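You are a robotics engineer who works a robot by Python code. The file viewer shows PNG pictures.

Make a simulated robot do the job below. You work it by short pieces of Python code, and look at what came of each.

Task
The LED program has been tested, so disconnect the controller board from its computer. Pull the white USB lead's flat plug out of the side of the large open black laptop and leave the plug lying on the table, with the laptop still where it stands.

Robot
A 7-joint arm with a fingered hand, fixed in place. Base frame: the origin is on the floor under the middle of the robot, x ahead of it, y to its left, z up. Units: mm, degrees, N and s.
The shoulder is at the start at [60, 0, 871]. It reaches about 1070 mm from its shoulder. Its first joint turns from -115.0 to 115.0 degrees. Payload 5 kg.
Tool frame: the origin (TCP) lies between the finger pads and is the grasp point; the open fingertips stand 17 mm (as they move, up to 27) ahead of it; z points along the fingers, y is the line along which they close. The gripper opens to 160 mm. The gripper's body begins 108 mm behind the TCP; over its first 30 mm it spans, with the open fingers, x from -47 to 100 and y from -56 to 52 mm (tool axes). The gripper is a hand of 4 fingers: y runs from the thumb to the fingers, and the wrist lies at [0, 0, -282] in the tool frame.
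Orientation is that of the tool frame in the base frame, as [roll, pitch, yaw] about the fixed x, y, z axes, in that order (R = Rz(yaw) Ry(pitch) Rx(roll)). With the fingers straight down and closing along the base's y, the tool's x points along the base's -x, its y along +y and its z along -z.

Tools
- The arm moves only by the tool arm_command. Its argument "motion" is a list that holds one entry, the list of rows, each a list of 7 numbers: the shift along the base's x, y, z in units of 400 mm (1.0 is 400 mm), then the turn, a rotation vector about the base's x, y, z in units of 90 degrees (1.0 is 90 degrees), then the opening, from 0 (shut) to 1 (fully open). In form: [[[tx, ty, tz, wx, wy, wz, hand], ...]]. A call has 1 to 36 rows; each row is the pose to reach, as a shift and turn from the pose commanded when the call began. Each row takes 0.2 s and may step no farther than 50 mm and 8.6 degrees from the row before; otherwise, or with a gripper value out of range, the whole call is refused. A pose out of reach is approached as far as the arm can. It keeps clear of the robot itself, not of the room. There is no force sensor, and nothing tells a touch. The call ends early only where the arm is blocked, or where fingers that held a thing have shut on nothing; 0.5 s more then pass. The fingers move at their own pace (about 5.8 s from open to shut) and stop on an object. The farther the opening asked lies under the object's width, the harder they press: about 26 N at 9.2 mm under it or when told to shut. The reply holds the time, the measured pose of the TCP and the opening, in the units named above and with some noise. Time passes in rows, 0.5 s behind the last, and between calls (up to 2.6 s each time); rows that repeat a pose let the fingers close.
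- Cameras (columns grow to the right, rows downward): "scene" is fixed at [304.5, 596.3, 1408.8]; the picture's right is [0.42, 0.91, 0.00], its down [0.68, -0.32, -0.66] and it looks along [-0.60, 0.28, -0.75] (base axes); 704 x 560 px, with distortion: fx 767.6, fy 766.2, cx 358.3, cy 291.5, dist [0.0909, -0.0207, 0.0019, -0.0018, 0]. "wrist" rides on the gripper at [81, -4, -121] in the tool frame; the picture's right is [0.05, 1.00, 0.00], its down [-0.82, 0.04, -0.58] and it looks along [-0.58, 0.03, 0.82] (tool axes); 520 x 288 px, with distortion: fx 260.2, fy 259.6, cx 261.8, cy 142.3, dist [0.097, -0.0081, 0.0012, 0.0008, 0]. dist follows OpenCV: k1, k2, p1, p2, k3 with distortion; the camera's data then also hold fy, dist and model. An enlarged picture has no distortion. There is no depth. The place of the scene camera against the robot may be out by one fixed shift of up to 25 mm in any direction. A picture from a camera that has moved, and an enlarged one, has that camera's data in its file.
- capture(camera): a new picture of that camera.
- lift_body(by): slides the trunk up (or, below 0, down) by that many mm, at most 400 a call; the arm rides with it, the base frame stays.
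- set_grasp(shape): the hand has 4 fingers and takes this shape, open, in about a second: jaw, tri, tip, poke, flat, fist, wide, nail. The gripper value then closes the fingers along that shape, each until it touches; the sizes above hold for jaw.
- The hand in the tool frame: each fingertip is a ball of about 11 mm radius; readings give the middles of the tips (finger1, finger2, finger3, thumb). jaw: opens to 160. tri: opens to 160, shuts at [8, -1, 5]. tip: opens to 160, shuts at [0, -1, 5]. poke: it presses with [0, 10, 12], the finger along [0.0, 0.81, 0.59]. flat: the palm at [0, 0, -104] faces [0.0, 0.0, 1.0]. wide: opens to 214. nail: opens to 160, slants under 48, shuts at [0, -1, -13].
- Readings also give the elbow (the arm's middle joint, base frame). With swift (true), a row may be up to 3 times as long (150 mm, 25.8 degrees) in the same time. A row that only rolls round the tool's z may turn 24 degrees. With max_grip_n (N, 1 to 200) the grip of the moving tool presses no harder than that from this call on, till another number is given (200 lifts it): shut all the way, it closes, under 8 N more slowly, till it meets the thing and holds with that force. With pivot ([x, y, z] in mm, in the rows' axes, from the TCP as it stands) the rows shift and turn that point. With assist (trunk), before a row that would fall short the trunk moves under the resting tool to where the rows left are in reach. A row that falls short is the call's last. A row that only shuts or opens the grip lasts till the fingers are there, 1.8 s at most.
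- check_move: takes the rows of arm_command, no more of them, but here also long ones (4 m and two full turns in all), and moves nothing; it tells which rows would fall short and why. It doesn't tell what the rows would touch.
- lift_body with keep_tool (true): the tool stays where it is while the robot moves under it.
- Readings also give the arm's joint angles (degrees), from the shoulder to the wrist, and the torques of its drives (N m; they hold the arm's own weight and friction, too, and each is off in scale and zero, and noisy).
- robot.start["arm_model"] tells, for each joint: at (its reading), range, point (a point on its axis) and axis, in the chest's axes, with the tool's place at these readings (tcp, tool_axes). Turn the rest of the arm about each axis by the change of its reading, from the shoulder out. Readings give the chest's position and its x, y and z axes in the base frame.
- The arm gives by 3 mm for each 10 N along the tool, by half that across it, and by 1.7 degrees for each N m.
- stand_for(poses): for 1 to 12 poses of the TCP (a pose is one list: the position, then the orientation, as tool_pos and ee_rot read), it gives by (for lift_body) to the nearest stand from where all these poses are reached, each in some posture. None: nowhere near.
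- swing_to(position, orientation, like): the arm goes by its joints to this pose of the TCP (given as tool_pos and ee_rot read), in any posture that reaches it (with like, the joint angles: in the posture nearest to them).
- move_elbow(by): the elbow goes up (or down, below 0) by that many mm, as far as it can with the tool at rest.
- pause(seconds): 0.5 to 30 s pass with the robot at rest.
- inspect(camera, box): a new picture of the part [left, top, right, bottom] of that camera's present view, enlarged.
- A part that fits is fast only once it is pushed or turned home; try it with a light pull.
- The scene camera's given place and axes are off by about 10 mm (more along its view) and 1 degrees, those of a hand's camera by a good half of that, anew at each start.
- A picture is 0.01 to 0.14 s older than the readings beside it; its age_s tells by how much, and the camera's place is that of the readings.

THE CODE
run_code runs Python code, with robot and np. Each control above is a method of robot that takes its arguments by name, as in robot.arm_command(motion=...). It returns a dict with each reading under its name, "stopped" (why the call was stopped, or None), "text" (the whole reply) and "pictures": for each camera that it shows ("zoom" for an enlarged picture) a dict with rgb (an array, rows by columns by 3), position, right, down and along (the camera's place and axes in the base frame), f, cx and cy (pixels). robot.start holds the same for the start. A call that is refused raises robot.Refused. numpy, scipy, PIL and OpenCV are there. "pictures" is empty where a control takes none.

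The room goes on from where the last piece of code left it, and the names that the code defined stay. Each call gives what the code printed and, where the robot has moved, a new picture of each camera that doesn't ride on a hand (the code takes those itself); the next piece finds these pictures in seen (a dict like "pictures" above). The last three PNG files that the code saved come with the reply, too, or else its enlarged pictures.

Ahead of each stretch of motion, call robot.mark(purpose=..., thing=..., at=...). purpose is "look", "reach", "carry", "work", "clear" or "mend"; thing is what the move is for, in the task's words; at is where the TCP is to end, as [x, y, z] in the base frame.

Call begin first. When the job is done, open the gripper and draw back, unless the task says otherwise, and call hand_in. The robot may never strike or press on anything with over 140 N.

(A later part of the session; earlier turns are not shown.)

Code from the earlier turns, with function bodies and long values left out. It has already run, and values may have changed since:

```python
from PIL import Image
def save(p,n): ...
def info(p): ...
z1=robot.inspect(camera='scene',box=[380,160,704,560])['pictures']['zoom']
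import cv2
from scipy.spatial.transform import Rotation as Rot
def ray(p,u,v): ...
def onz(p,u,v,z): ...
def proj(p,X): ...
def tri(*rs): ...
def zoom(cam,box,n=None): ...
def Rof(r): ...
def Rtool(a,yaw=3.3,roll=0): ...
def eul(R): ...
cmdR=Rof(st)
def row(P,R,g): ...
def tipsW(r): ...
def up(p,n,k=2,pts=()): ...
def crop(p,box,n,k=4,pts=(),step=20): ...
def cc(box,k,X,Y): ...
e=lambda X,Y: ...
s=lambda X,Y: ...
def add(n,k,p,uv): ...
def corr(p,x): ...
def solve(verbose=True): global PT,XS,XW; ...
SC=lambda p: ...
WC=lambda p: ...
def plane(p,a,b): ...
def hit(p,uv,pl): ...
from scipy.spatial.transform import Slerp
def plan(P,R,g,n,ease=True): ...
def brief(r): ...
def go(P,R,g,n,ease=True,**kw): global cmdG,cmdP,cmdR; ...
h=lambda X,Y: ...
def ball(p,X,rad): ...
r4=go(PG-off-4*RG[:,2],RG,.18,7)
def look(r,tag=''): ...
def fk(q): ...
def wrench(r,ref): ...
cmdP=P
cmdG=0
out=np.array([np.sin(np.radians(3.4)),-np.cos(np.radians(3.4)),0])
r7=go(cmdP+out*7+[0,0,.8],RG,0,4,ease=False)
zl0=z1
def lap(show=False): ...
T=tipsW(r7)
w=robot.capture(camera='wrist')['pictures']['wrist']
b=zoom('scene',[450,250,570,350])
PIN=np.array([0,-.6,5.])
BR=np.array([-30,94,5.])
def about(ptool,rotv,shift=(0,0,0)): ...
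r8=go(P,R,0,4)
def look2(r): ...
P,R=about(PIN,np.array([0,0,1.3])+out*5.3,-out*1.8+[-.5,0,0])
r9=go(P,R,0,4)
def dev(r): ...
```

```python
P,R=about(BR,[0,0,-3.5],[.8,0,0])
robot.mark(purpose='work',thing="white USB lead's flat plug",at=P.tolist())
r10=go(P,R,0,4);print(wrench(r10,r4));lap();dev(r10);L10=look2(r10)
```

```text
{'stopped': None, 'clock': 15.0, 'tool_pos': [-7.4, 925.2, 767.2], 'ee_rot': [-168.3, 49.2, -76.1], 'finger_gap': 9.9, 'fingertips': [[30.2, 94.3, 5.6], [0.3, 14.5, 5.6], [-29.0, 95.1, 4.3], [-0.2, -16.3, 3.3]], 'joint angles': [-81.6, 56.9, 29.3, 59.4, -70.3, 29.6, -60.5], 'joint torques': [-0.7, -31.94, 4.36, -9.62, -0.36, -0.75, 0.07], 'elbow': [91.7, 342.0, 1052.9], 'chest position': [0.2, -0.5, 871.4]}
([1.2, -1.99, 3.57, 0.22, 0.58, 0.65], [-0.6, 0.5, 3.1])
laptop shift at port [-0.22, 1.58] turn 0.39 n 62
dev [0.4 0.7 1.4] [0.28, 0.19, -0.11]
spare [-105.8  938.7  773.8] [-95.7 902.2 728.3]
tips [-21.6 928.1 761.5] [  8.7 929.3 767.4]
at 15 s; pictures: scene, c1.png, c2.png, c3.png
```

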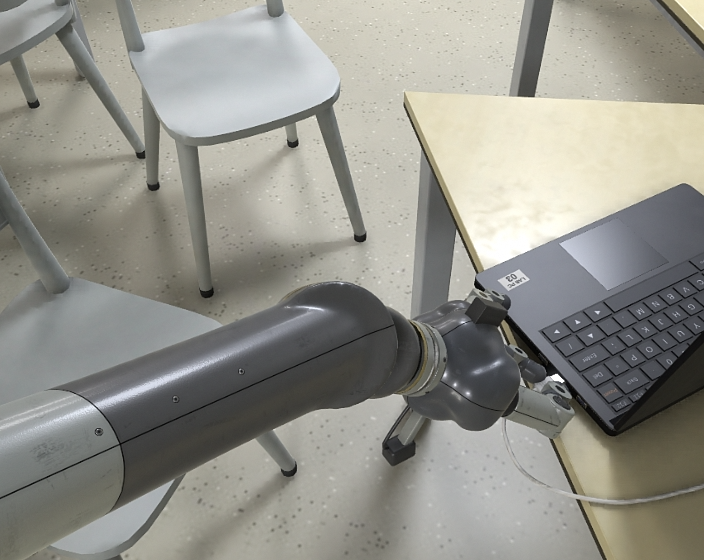

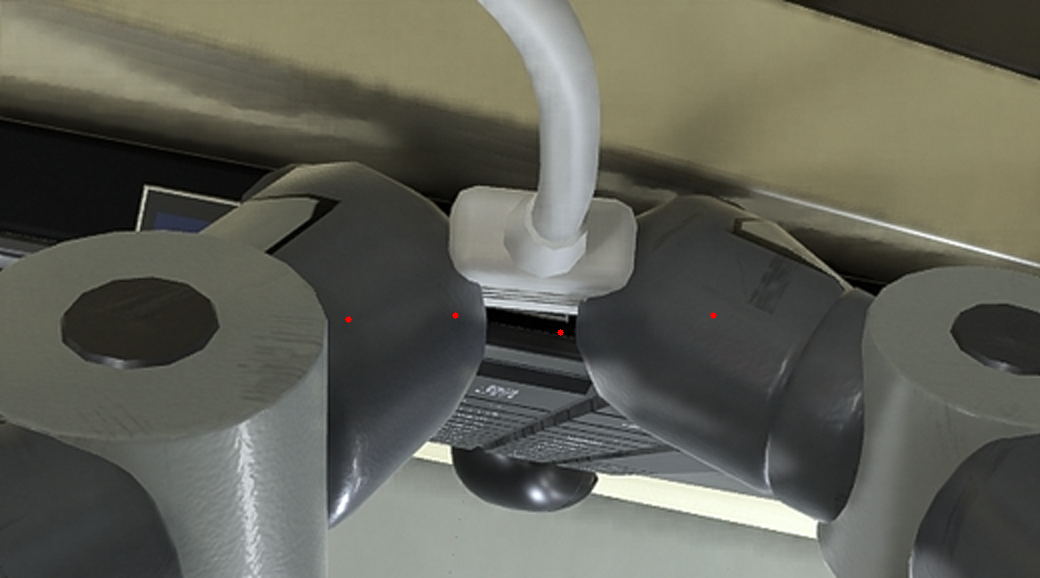

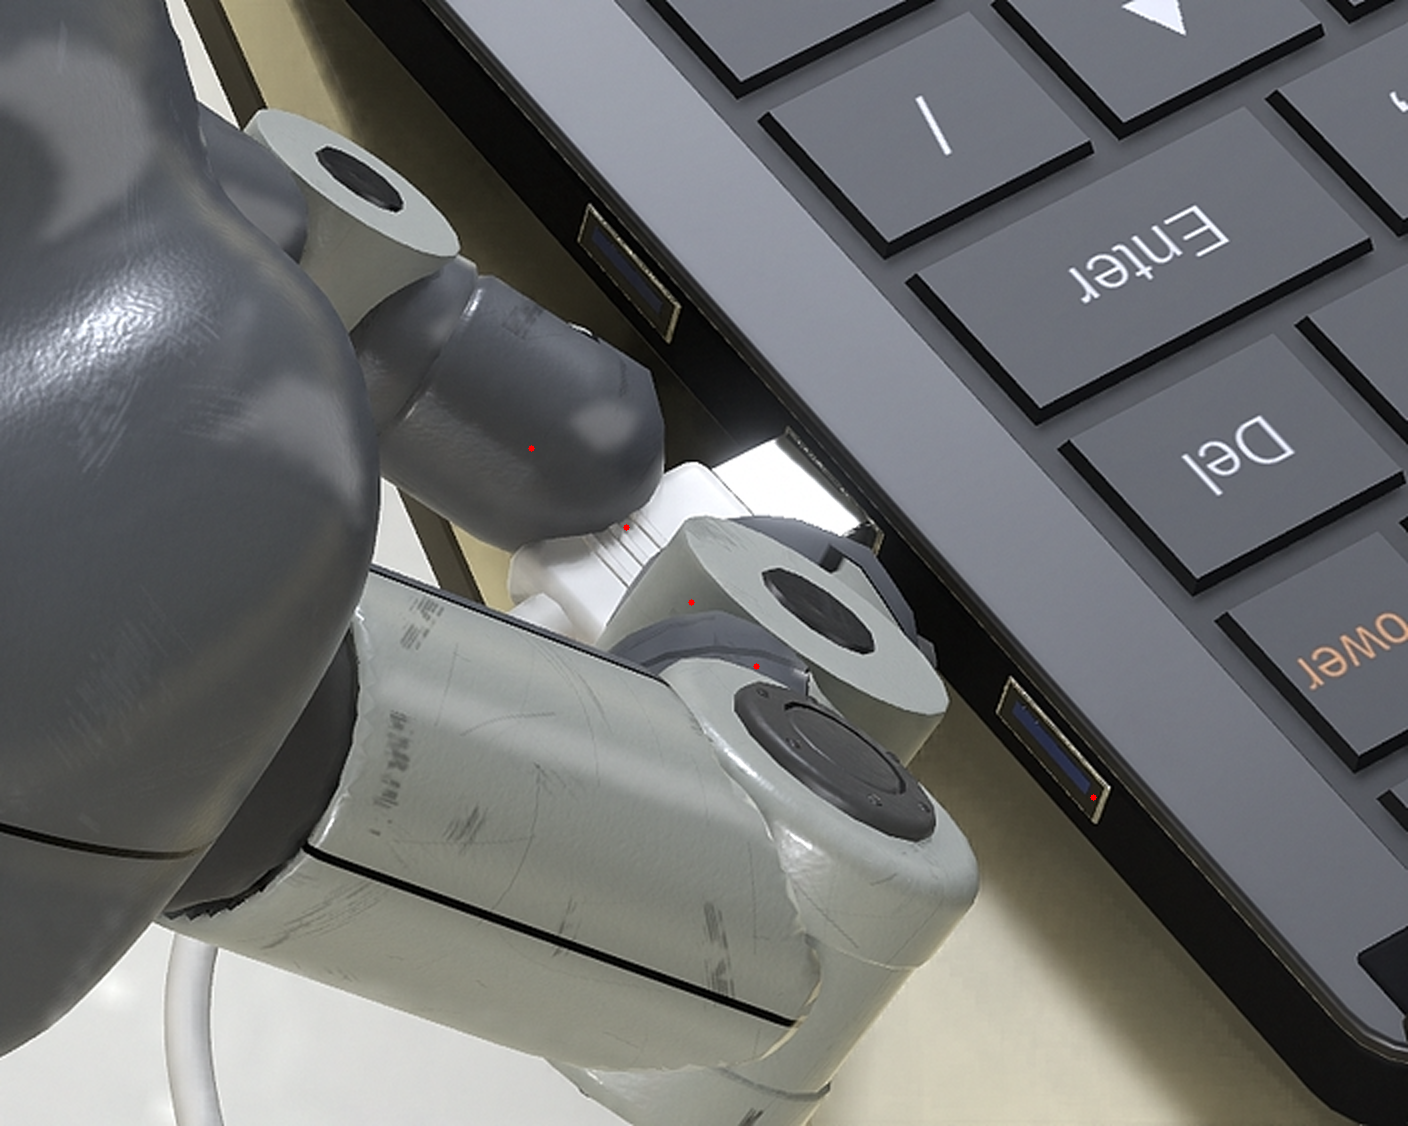

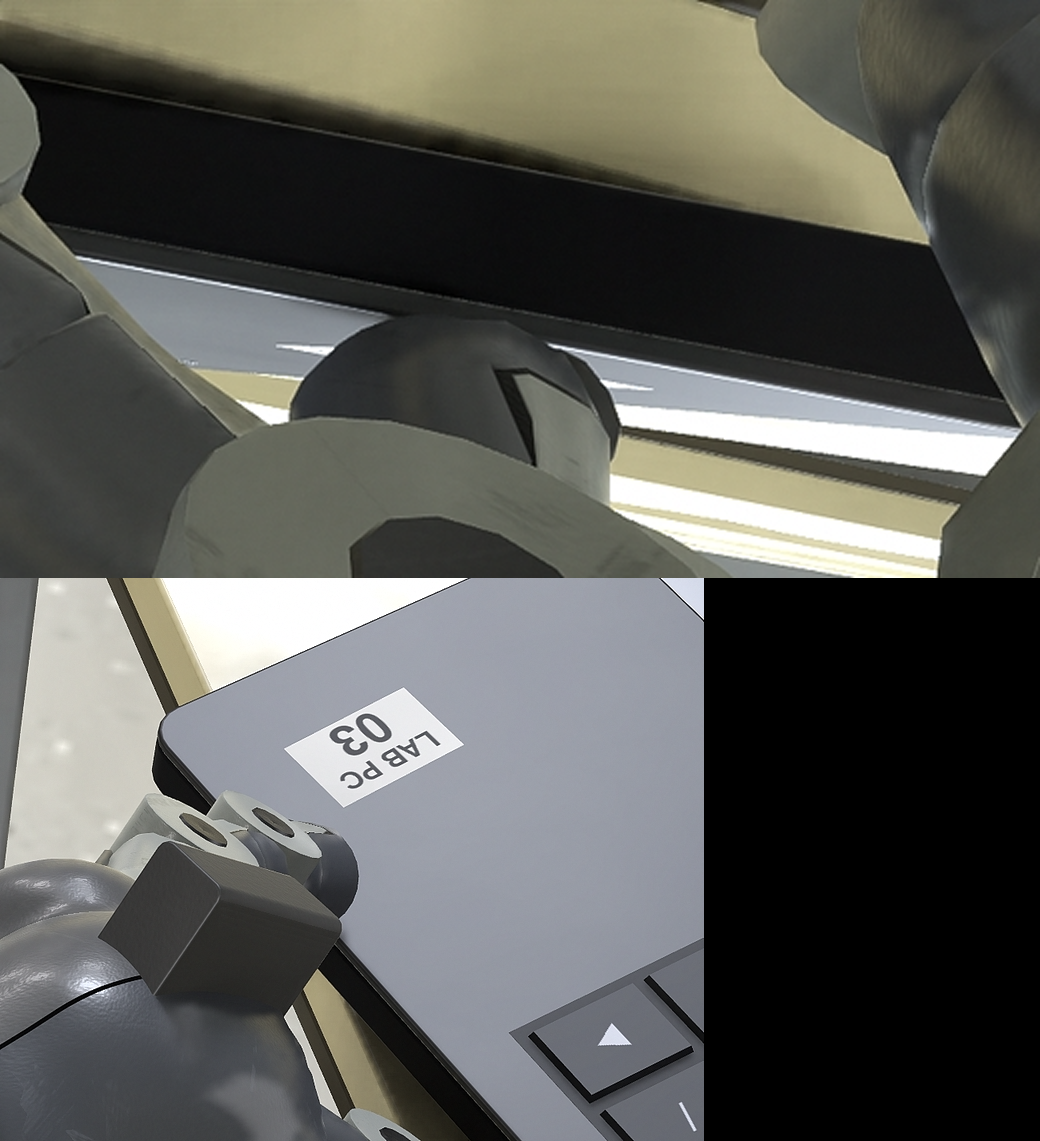

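```python
P,R=about(BR,[0,0,-4.2],[1.5,-.8,0])
robot.mark(purpose='work',thing="white USB lead's flat plug",at=P.tolist())
r11=go(P,R,0,4);print(wrench(r11,r4));lap();dev(r11);L11=look(r11)
w=robot.capture(camera='wrist')['pictures']['wrist'];up(w,'w3.png',2)
```

```text
{'stopped': None, 'clock': 16.3, 'tool_pos': [-7.6, 916.6, 766.1], 'ee_rot': [-168.5, 48.9, -80.2], 'finger_gap': 9.9, 'fingertips': [[30.2, 94.3, 5.6], [-0.2, 15.6, 5.8], [-30.2, 95.5, 4.6], [-0.2, -16.3, 3.3]], 'joint angles': [-84.4, 55.2, 25.1, 61.2, -72.4, 31.1, -53.0], 'joint torques': [0.64, -33.34, 4.22, -12.43, -0.57, -0.93, 0.02], 'elbow': [75.5, 338.5, 1060.9], 'chest position': [0.4, -0.2, 871.4]}
([1.06, -12.33, 0.72, 2.34, 0.69, 0.94], [-2.1, -0.8, 0.4])
laptop shift at port [-0.22, 1.58] turn 0.39 n 62
dev [0.  0.  0.3] [-0.02, 0.25, 0.14]
tips [-22.7 920.9 760.5] [  8.8 919.5 766.3]
at 16 s; pictures: scene, c1.png, c2.png, w3.png
```

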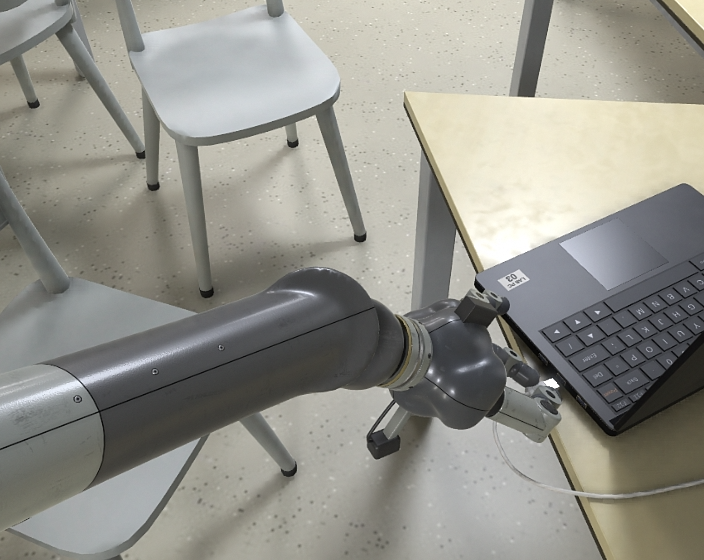

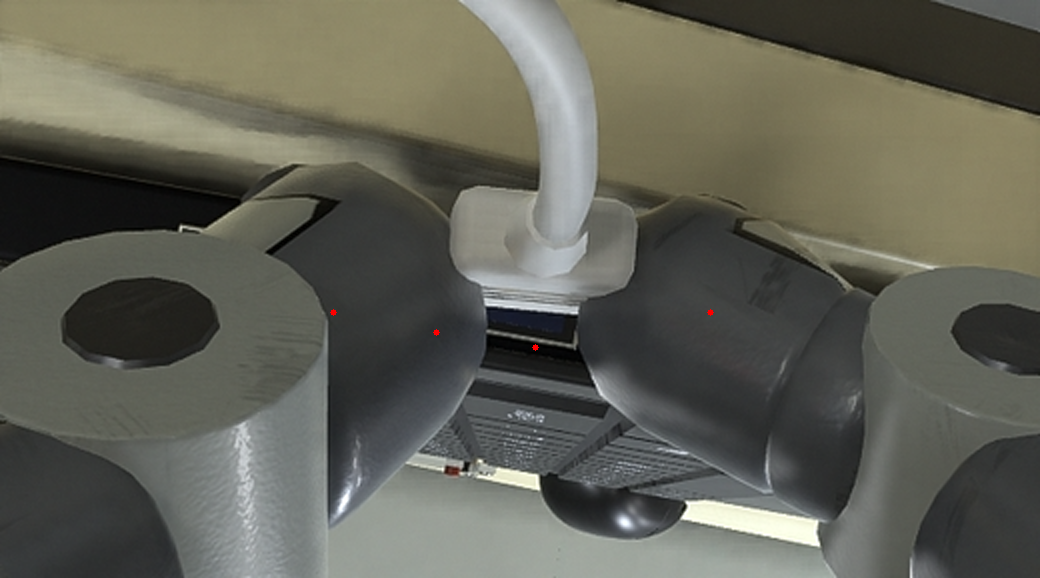

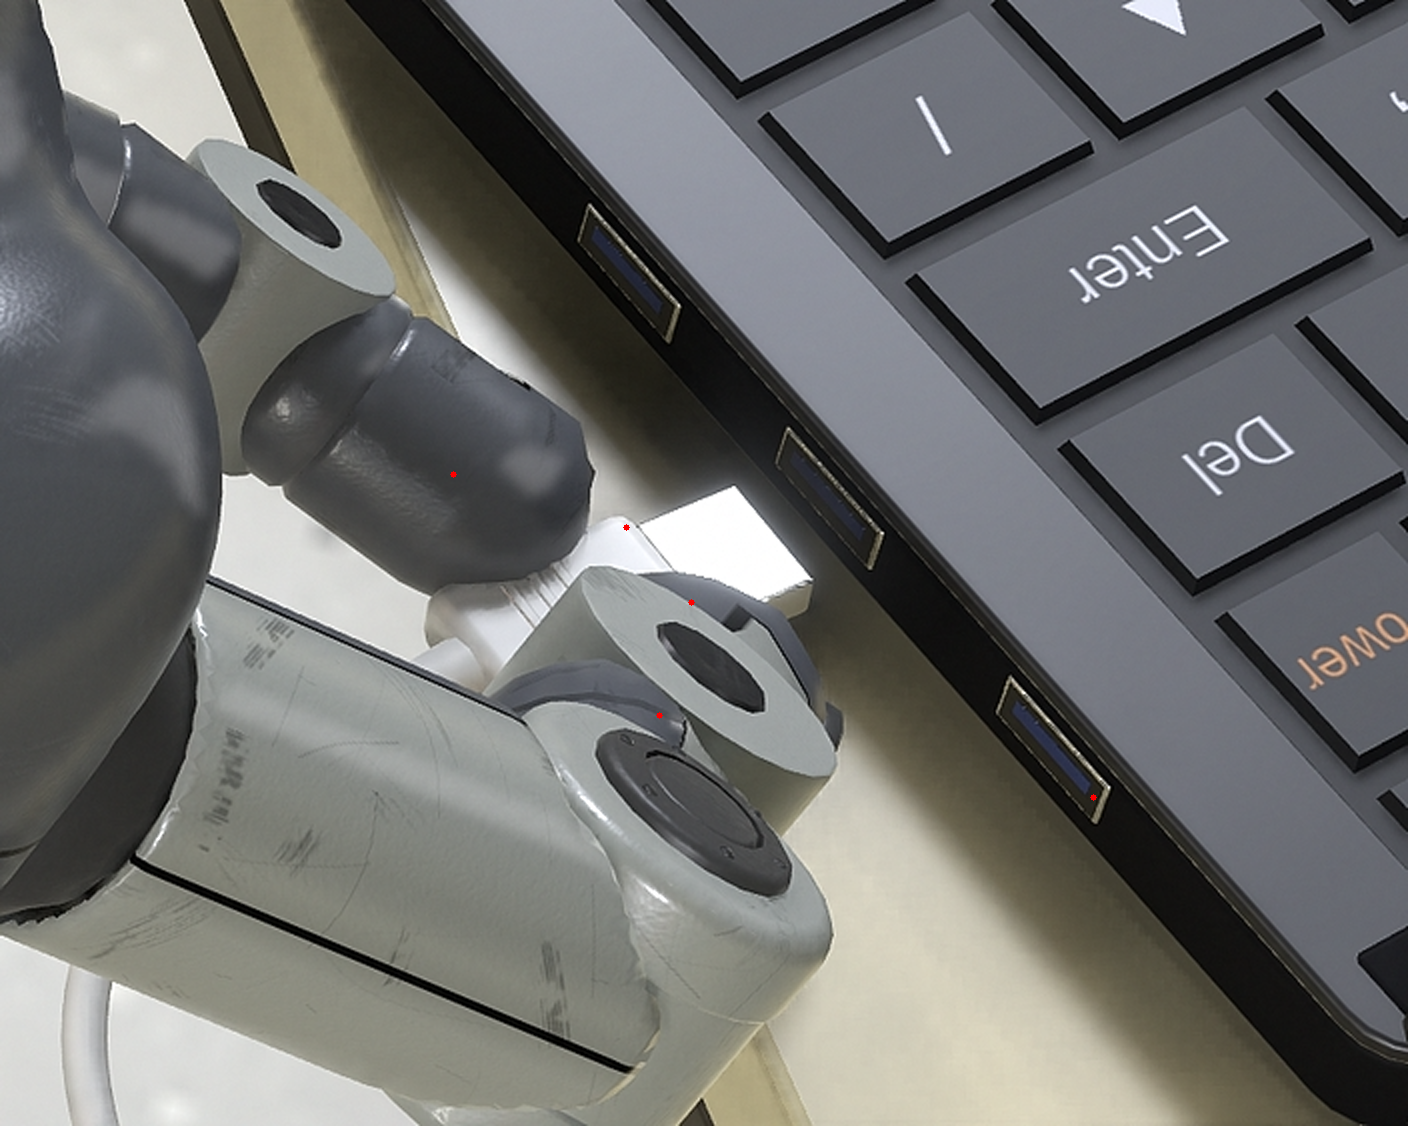

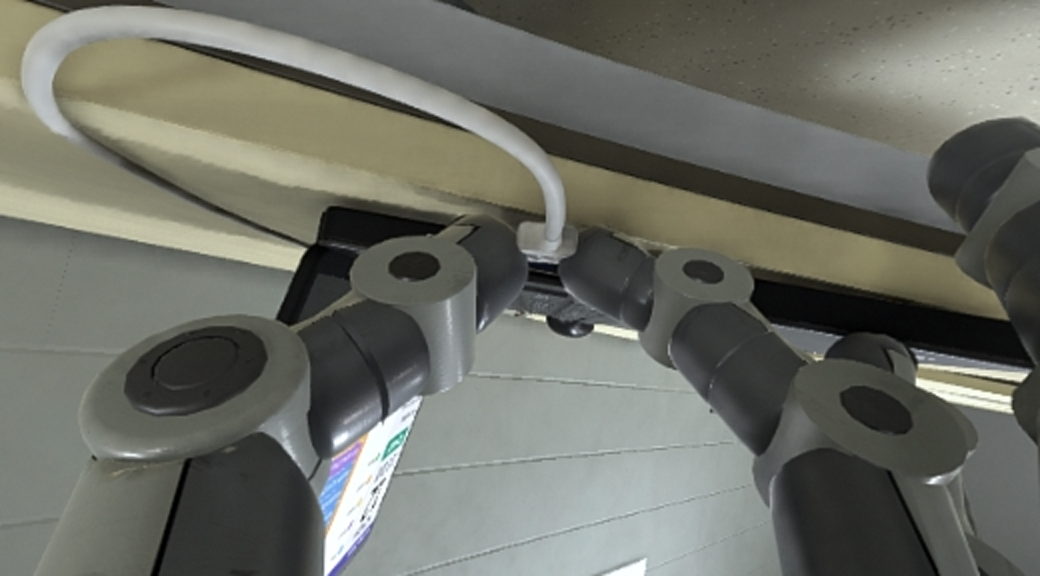

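```python
def Rplace(a,yaw,rho): return Rot.from_euler('z',yaw,degrees=True).as_matrix()@Rot.from_euler('y',rho,degrees=True).as_matrix()@Rtool(a,0,180)
def bez(ctrl,R,g,n):
    from math import comb
    C=[cmdP]+[np.array(c,float) for c in ctrl];m=len(C)-1;sl=Slerp([0,1],Rot.from_matrix([cmdR,R]));rows=[];poses=[]
    for i in range(1,n+1):
        t=i/n;t=.5*t+.5*(3*t*t-2*t**3)
        P=sum(comb(m,k)*t**k*(1-t)**(m-k)*C[k] for k in range(m+1));Rr=sl(min(t,1)).as_matrix()
        rows.append([float(v) for v in row(P,Rr,cmdG+(g-cmdG)*i/n)]);poses.append((P,Rr))
    return rows,poses
def run(rows,poses,**kw):
    global cmdP,cmdR,cmdG
    r=robot.arm_command(motion=[rows],**kw);cmdP,cmdR=poses[-1];cmdG=rows[-1][6];brief(r)
    if r['stopped']: print(r['text'])
    return r
RP=Rplace(36,-5,17)
rows,poses=bez([[-4,880,810],[110,885,812],[215,905,810]],RP,0,12)
for P,R in poses: print(P,'upper',P+R@BR,'lower',P+R@[30,94,5],'cam',P+R@[100,0,-108])
ck=robot.check_move(motion=[rows+[row([245,965,800],RP,0),row([245,970,775],RP,0)]])['text'];print(ck)
```

```text
[ -6.2 911.2 772.3] upper [-102.   933.4  781.2] lower [-96.5 894.8 735.7] cam [ -3.9 764.2 765.7]
[ -1.7 905.1 780. ] upper [-97.1 928.  791.9] lower [-93.1 889.5 745.9] cam [ -0.8 758.1 772.4]
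[  7.3 899.2 787.8] upper [-87.4 922.8 803.2] lower [-85.5 884.7 756.9] cam [  6.6 752.3 779.1]
[ 21.6 894.3 795. ] upper [-72.2 918.7 814.4] lower [-72.5 881.  767.7] cam [ 19.  747.5 785. ]
[ 41.3 891.  800.8] upper [-51.3 916.2 824.5] lower [-54.  879.  777.5] cam [ 36.7 744.3 789.6]
[ 65.7 889.6 805.2] upper [-25.4 915.6 833.2] lower [-30.6 878.8 786. ] cam [ 58.9 743.1 792.8]
[ 93.3 889.9 808.1] upper [  3.8 916.6 840.4] lower [ -3.9 880.5 793.1] cam [ 84.4 743.6 794.6]
[122.4 891.9 809.7] upper [ 34.7 919.2 846. ] lower [ 24.6 883.6 798.9] cam [111.3 745.8 795.3]
[150.9 894.9 810.4] upper [ 65.  922.8 850.4] lower [ 52.6 887.7 803.4] cam [137.7 749.1 795.2]
[176.9 898.5 810.5] upper [ 92.7 926.8 853.8] lower [ 78.4 892.2 806.9] cam [161.8 752.9 794.6]
[198.7 902.  810.3] upper [116.1 930.7 856.2] lower [100.1 896.5 809.6] cam [182.1 756.7 793.9]
[215. 905. 810.] upper [133.6 933.9 857.9] lower [116.3 900.  811.5] cam [197.2 759.8 793.3]
every row is in reach
fingertips at the last pose, as now bent (base frame): [[147.0, 965.0, 777.0], [231.0, 976.0, 776.0], [164.0, 998.0, 824.0], [261.0, 971.0, 769.0]]
at 16 s; pictures: scene
```

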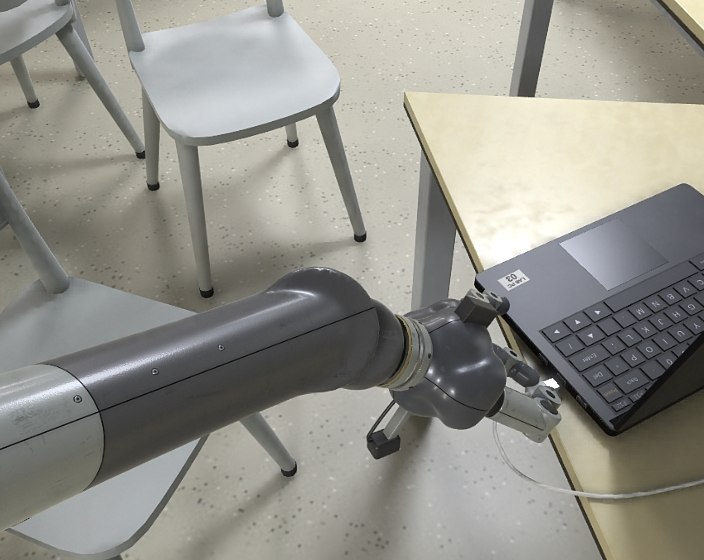

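```python
rows,poses=bez([[-4,880,810],[110,882,812],[215,902,808]],RP,0,12)
robot.mark(purpose='carry',thing="white USB lead's flat plug",at=[245,970,773])
r12=run(rows,poses);lap()
w12=robot.capture(camera='wrist')['pictures']['wrist'];up(w12,'w3.png',2)
a=zoom('wrist',[185,80,355,175]);up(a,'c1.png',2)
```

```text
{'stopped': None, 'clock': 19.2, 'tool_pos': [214.8, 902.7, 807.1], 'ee_rot': [152.7, 50.7, -116.6], 'finger_gap': 9.4, 'fingertips': [[30.4, 94.2, 3.9], [-0.2, 15.6, 5.8], [-29.7, 94.2, 5.8], [0.3, -17.1, 3.8]], 'joint angles': [-48.5, 61.0, 54.5, 64.4, -54.4, 23.0, -73.7], 'joint torques': [-0.11, -32.41, 9.51, -9.34, -0.22, -1.73, 0.12], 'elbow': [265.9, 282.5, 1039.4], 'chest position': [0.3, -0.1, 871.5]}
laptop shift at port [-0.22, 1.58] turn 0.39 n 62
at 19 s; pictures: scene, w3.png, c1.png
```

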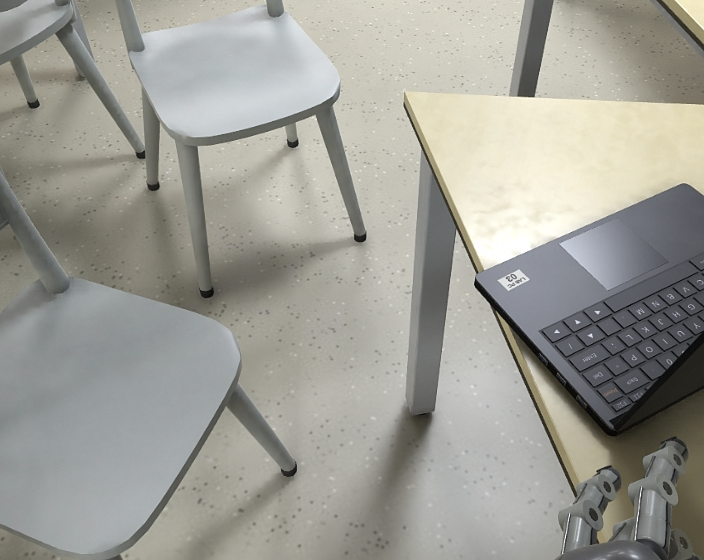

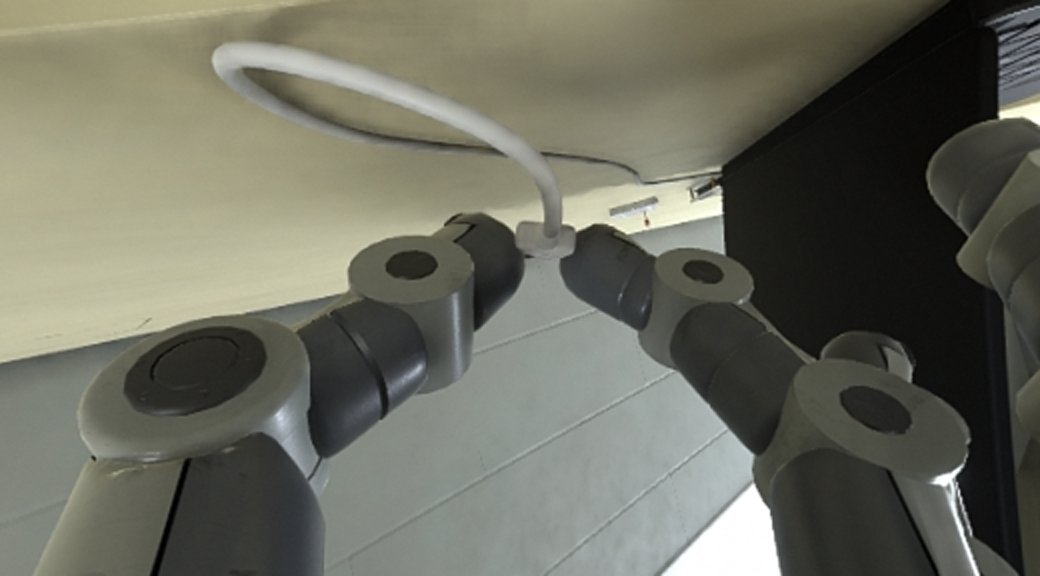

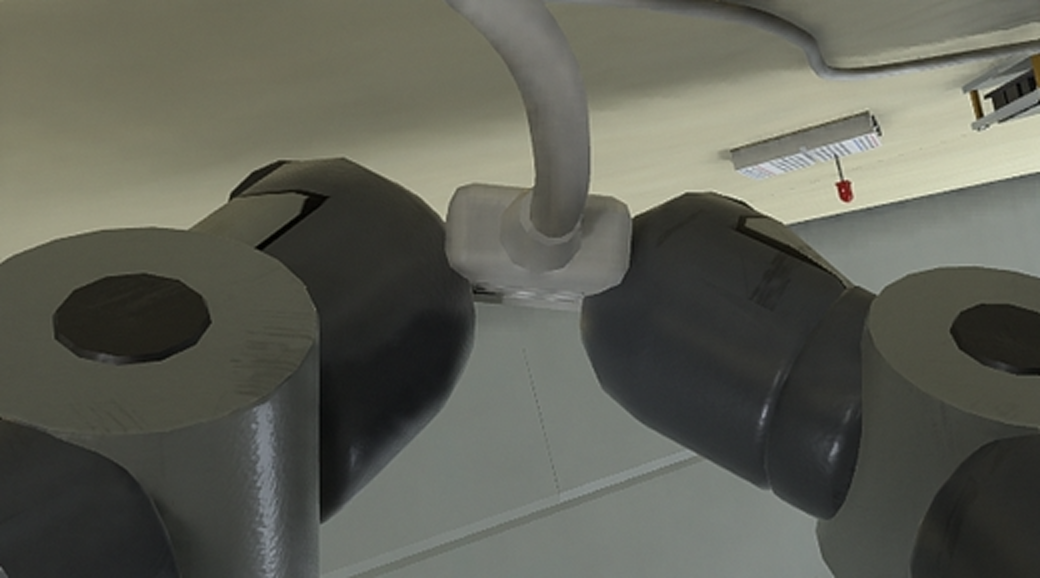

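```python
for px in [(230,72),(280,108),(350,133),(420,146),(500,152),(560,156),(620,166),(642,182),(715,175)]: print(px,onz(WC(w12),*h(*px),753))
print('edge',onz(WC(w12),*h(5,36),751),onz(WC(w12),*h(280,6),751),'laptop rear',onz(WC(w12),*h(948,2),753),onz(WC(w12),*h(723,166),753))
print('breadboard',onz(WC(a),*h(730,150),751),onz(WC(a),*h(870,110),751),'board',onz(WC(a),*h(965,90),751))
c=zoom('wrist',[290,70,377,120]);up(c,'c1.png',2)
```

```text
(230, 72) [265.9 878.9 753. ]
(280, 108) [267.4 900.2 753. ]
(350, 133) [261.3 928.2 753. ]
(420, 146) [247.7 958.4 753. ]
(500, 152) [222.3 996.5 753. ]
(560, 156) [ 195.5 1036.3  753. ]
(620, 166) [ 155.3 1114.1  753. ]
(642, 182) [ 122.8 1223.7  753. ]
(715, 175) [  30.3 1327.7  753. ]
edge [287.1 857.1 751. ] [247.6 866.3 751. ] laptop rear [ 60.  974.1 753. ] [  41.1 1268.5  753. ]
breadboard [ 129.6 1423.2  751. ] [  74.  1411.3  751. ] board [  30.  1434.2  751. ]
at 19 s; pictures: c1.png
```

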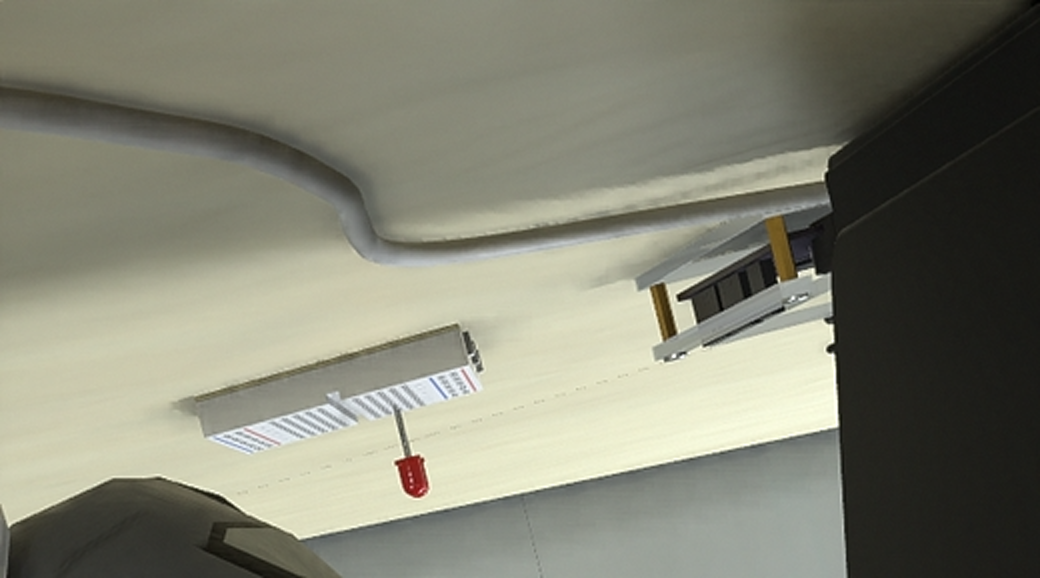

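```python
RP=Rplace(36,12,13.5)
rows,poses=bez([[205,955,803],[198,968,776]],RP,0,8)
P,R=poses[-1]
for n,t in dict(upper=BR,lower=[30,94,5],upperS=[-30,124,-14],lowerS=[30,124,-14],cam=[100,0,-108],thumb=[0,-17,4],fing=[0,15.6,5.8]).items(): print(n,P+R@np.array(t))
ck=robot.check_move(motion=[rows])['text'];print(ck)
if ck.startswith('every'):
    robot.mark(purpose='carry',thing="white USB lead's flat plug",at=P.tolist())
    r13=run(rows,poses);dev(r13);lap();print(tipsW(r13))
    w13=robot.capture(camera='wrist')['pictures']['wrist'];up(w13,'w3.png',2)
    a=zoom('wrist',[185,80,355,175]);up(a,'c1.png',2)
```

```text
upper [109.  971.2 818.7]
lower [105.2 934.4 771.5]
upperS [ 86.2 950.7 836.5]
lowerS [ 82.4 913.8 789.3]
cam [224.4 824.2 759.1]
thumb [213.  974.5 769.7]
fing [181.4 969.3 776.3]
would fall short: row 8 (row 8: the arm is stretched; short by 4.0 mm and 1.0 degrees; the last pose is in reach with the trunk moved by 50.0 mm; with assist the robot looks for a place from which the rows are in reach)
fingertips at the last pose, as now bent (base frame): [[106.0, 933.0, 772.0], [183.0, 969.0, 776.0], [110.0, 971.0, 819.0], [214.0, 974.0, 770.0]]
at 19 s; pictures: scene
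```

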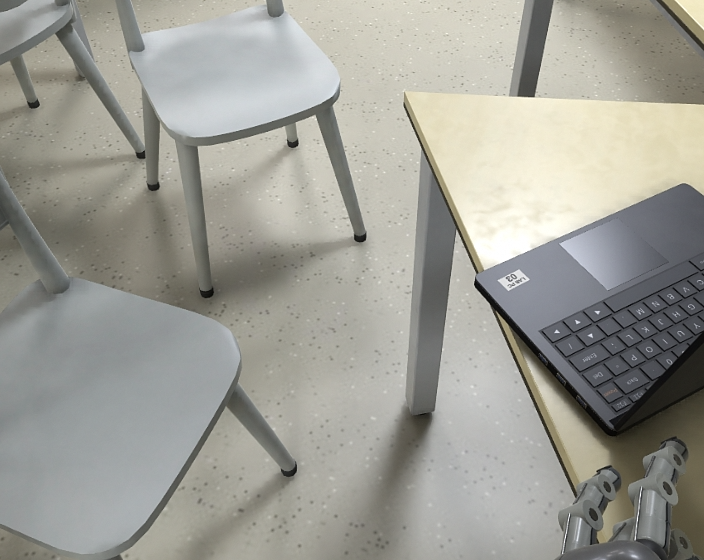

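```python
RP=Rplace(33,10,14)
rows,poses=bez([[215,952,803],[214,964,776]],RP,0,8)
P,R=poses[-1]
for n,t in dict(upper=BR,lower=[30,94,5],upperS=[-30,124,-14],lowerS=[30,124,-14],cam=[100,0,-108],thumb=[0,-17,4],fing=[0,15.6,5.8]).items(): print(n,P+R@np.array(t))
ck=robot.check_move(motion=[rows])['text'];print(ck)
if ck.startswith('every'):
    robot.mark(purpose='carry',thing="white USB lead's flat plug",at=P.tolist())
    r13=run(rows,poses);dev(r13);lap();print(tipsW(r13))
    w13=robot.capture(camera='wrist')['pictures']['wrist'];up(w13,'w3.png',2)
    a=zoom('wrist',[185,80,355,175]);up(a,'c1.png',2)
```

```text
upper [126.  969.3 820.5]
lower [119.6 935.  771.7]
upperS [102.5 949.  837.8]
lowerS [ 96.2 914.7 789. ]
cam [233.2 820.1 751.7]
thumb [229.1 970.1 769.8]
fing [197.5 966.  776.7]
every row is in reach
fingertips at the last pose, as now bent (base frame): [[121.0, 934.0, 773.0], [199.0, 966.0, 777.0], [127.0, 969.0, 821.0], [230.0, 970.0, 770.0]]
{'stopped': None, 'clock': 21.2, 'tool_pos': [214.2, 964.7, 776.9], 'ee_rot': [155.2, 54.7, -101.0], 'finger_gap': 9.4, 'fingertips': [[30.4, 94.2, 3.9], [-0.2, 15.6, 5.8], [-29.7, 94.2, 5.8], [0.3, -17.1, 3.8]], 'joint angles': [-58.4, 81.6, 73.5, 29.1, -50.7, 43.8, -123.5], 'joint torques': [0.07, -37.95, 8.06, -3.99, 0.62, -1.17, 0.08], 'elbow': [224.8, 345.8, 918.5], 'chest position': [0.5, -0.3, 871.5]}
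dev [0.2 0.7 0.9] [0.25, 0.07, -0.4]
laptop shift at port [-0.22, 1.58] turn 0.39 n 62
[array([119.7, 935.3, 772.9]), array([197.7, 967. , 777.8]), array([125.8, 970.9, 820.9]), array([229.5, 970.4, 770.5])]
at 21 s; pictures: scene, w3.png, c1.png
```

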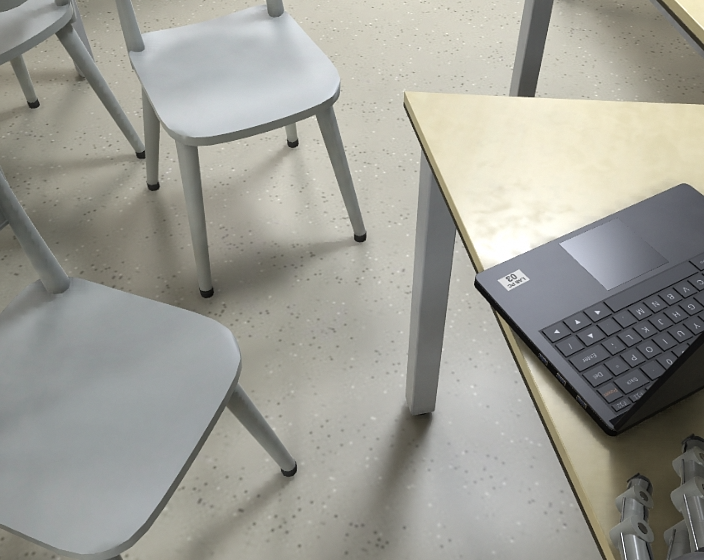

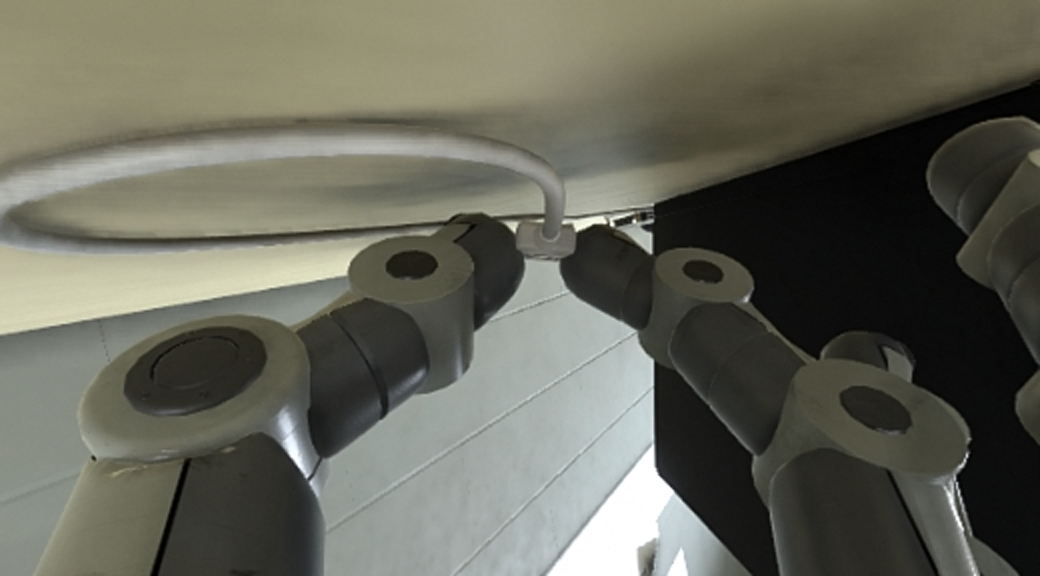

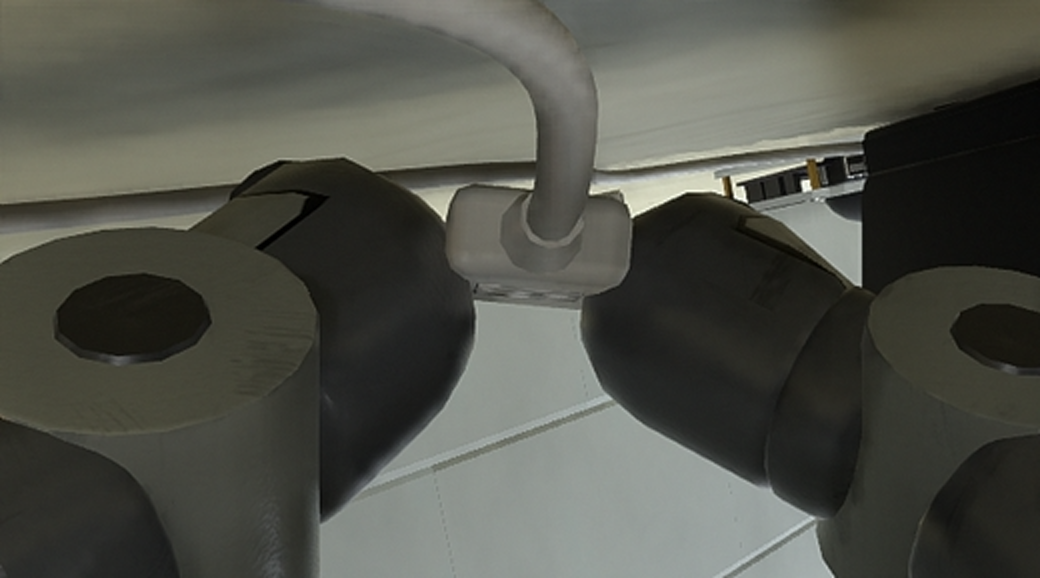

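```python
RP2=Rplace(33,10,12)
P=cmdP+np.array([0,0,-4.0])
robot.mark(purpose='carry',thing="white USB lead's flat plug",at=P.tolist())
r14=go(P,RP2,0,2);dev(r14)
robot.mark(purpose='clear',thing="white USB lead's flat plug",at=P.tolist())
r15=go(P,RP2,.18,1);dev(r15)
w15=robot.capture(camera='wrist')['pictures']['wrist'];up(w15,'w3.png',2)
a=zoom('wrist',[185,70,355,165]);up(a,'c1.png',2)
```

```text
{'stopped': None, 'clock': 22.0, 'tool_pos': [215.4, 963.9, 771.7], 'ee_rot': [158.7, 55.0, -97.9], 'finger_gap': 9.4, 'fingertips': [[30.4, 94.2, 3.9], [-0.2, 15.6, 5.8], [-29.7, 94.2, 5.8], [0.3, -17.1, 3.8]], 'joint angles': [-58.1, 81.1, 72.1, 30.8, -51.6, 42.3, -122.2], 'joint torques': [0.72, -36.81, 8.24, -4.91, 0.66, -1.09, 0.05], 'elbow': [232.8, 346.3, 920.8], 'chest position': [0.4, -0.1, 871.4]}
dev [ 1.4 -0.1 -0.3] [-0.12, 0.01, -0.16]
{'stopped': None, 'clock': 23.5, 'tool_pos': [215.8, 963.7, 771.6], 'ee_rot': [158.7, 55.0, -97.9], 'finger_gap': 27.0, 'fingertips': [[29.4, 124.3, -13.6], [0.9, 24.2, 7.0], [-30.2, 124.3, -14.7], [-0.6, -27.6, 3.9]], 'joint angles': [-58.1, 81.1, 72.1, 30.8, -51.6, 42.3, -122.4], 'joint torques': [0.12, -36.55, 7.59, -4.7, 0.49, -1.13, 0.11], 'elbow': [232.8, 346.3, 920.8], 'chest position': [0.4, -0.2, 871.5]}
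dev [ 1.8 -0.3 -0.4] [-0.12, 0.01, -0.16]
at 23 s; pictures: scene, w3.png, c1.png
```

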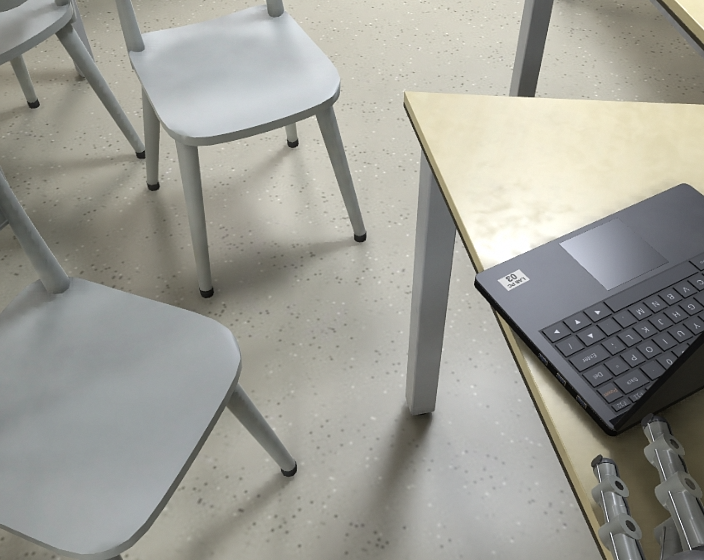

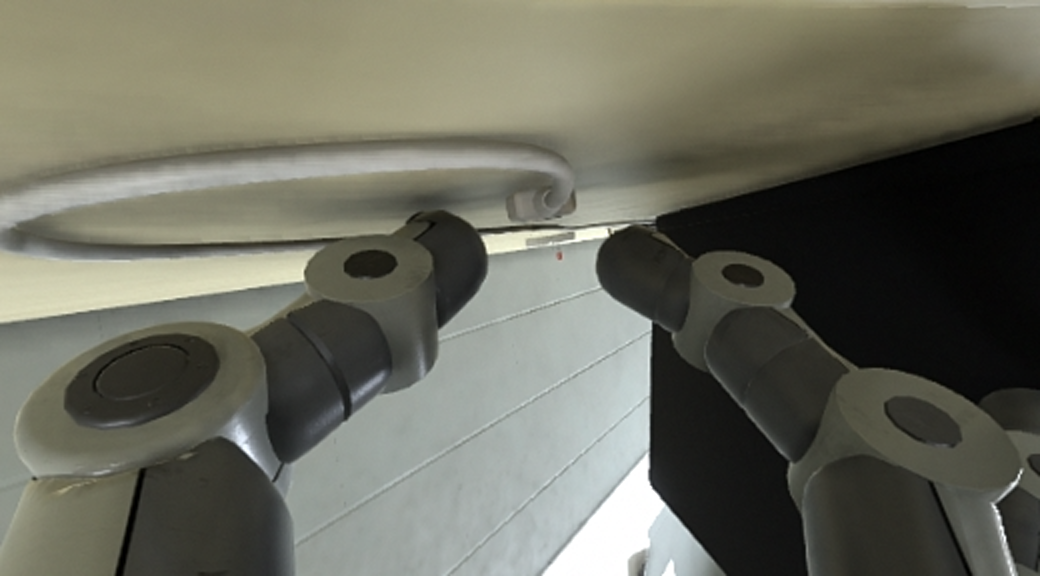

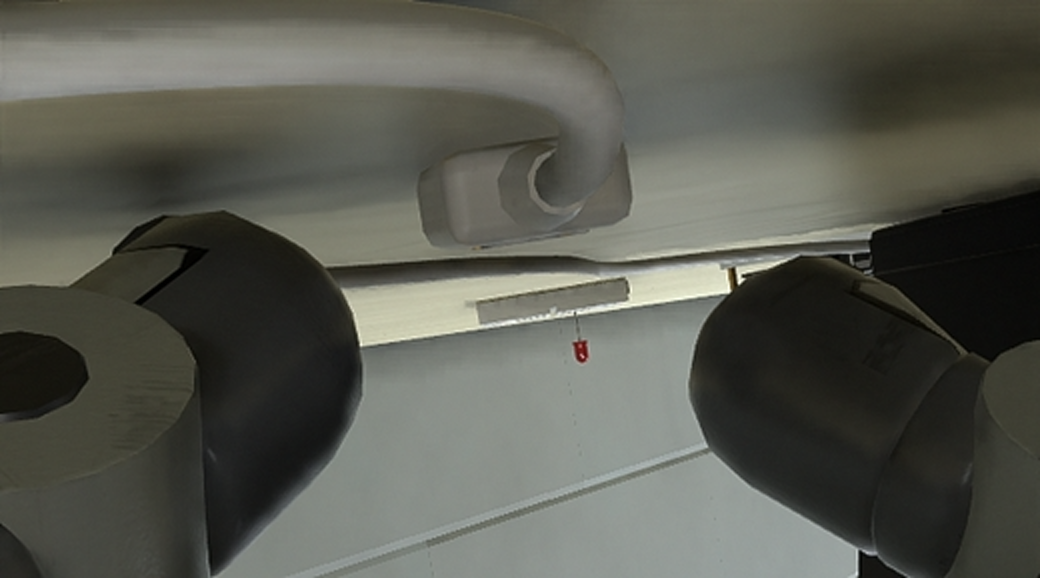

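```python
RE=Rplace(52,5,5)
rows,poses=bez([[217,930,825],[205,845,885]],RE,.8,12)
ck=robot.check_move(motion=[rows])['text'];print(ck)
print([np.round(P+R@np.array([-30,124,-14])).tolist() for P,R in poses[:5]])
if ck.startswith('every'):
    robot.mark(purpose='clear',thing="white USB lead's flat plug",at=[205,845,885])
    r16=run(rows,poses);lap()
    w16=robot.capture(camera='wrist')['pictures']['wrist'];up(w16,'w3.png',2)
    c=proj(WC(w16),[213,968,755]);print(c)
    a=zoom('wrist',[int(c[0])-110,max(0,int(c[1])-60),int(c[0])+110,max(0,int(c[1])-60)+150]);up(a,'c1.png',2)
    b=zoom('scene',[490,335,610,435],'c2.png')
```

```text
every row is in reach
fingertips at the last pose, as now bent (base frame): [[85.0, 802.0, 889.0], [181.0, 847.0, 882.0], [84.0, 849.0, 926.0], [232.0, 849.0, 880.0]]
[[100.0, 946.0, 835.0], [100.0, 942.0, 841.0], [99.0, 937.0, 849.0], [98.0, 930.0, 857.0], [97.0, 922.0, 867.0]]
{'stopped': None, 'clock': 26.4, 'tool_pos': [207.0, 844.7, 884.9], 'ee_rot': [173.9, 38.1, -88.7], 'finger_gap': 124.1, 'fingertips': [[29.4, 124.3, -13.6], [-0.5, 73.6, 7.1], [-29.6, 124.2, -15.4], [0.7, -76.0, 5.0]], 'joint angles': [-50.6, 56.4, 61.7, 52.2, -59.1, 62.5, -107.2], 'joint torques': [-0.55, -31.62, 8.91, -9.26, 0.15, -1.08, 0.06], 'elbow': [239.1, 277.5, 1068.9], 'chest position': [-0.0, -0.8, 871.0]}
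laptop shift at port [-0.21, 1.58] turn 0.4 n 63
[242.   54.3]
at 26 s; pictures: scene, w3.png, c1.png, c2.png
```

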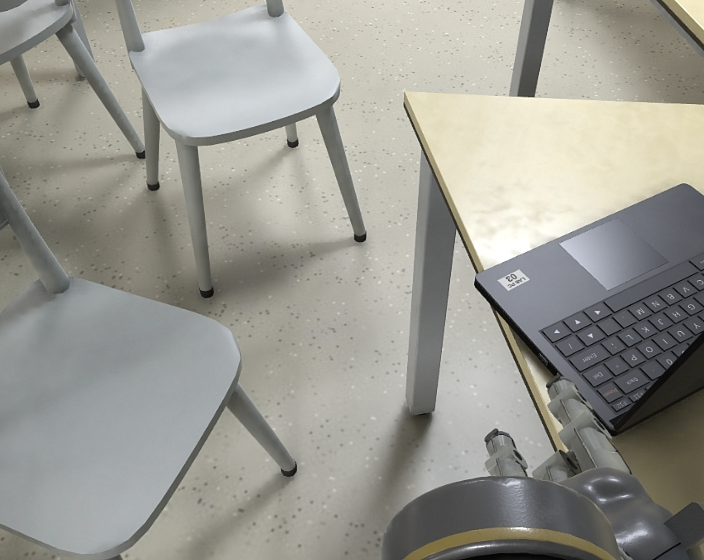

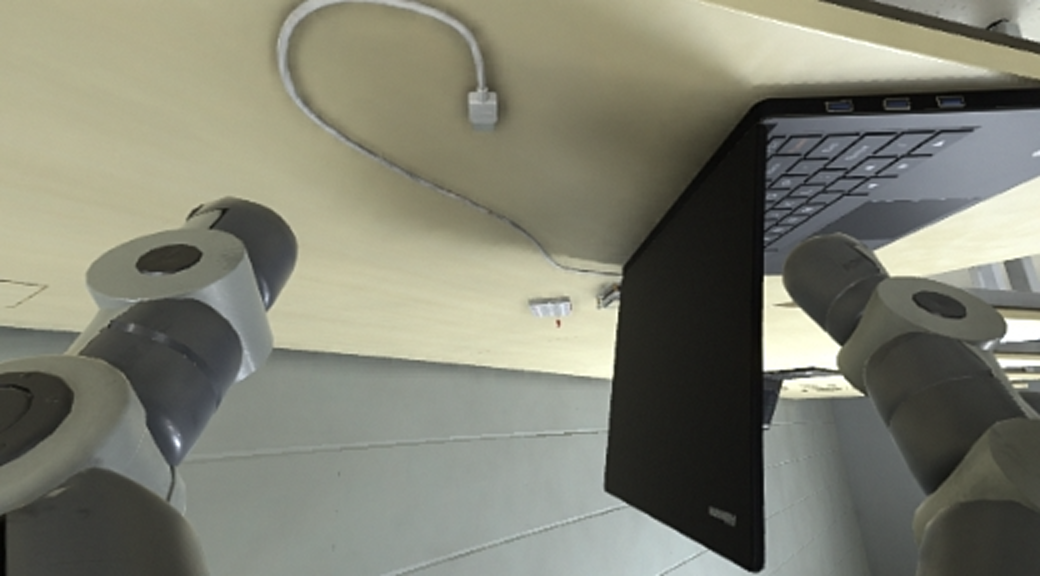

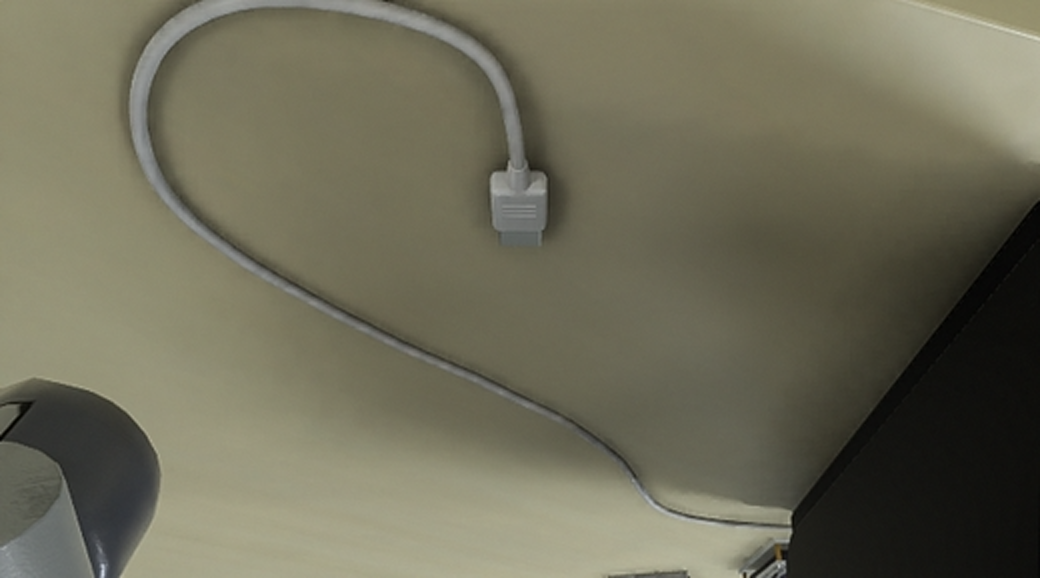

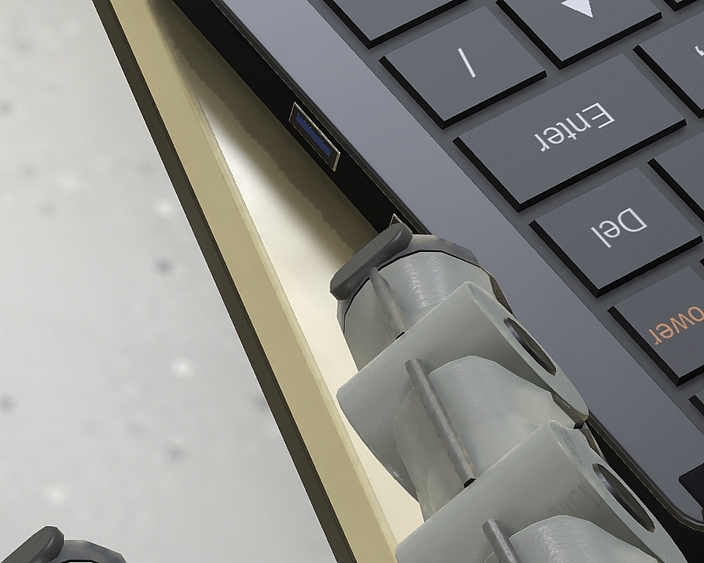

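Request:
hand_in()

```text
Handed in.
```

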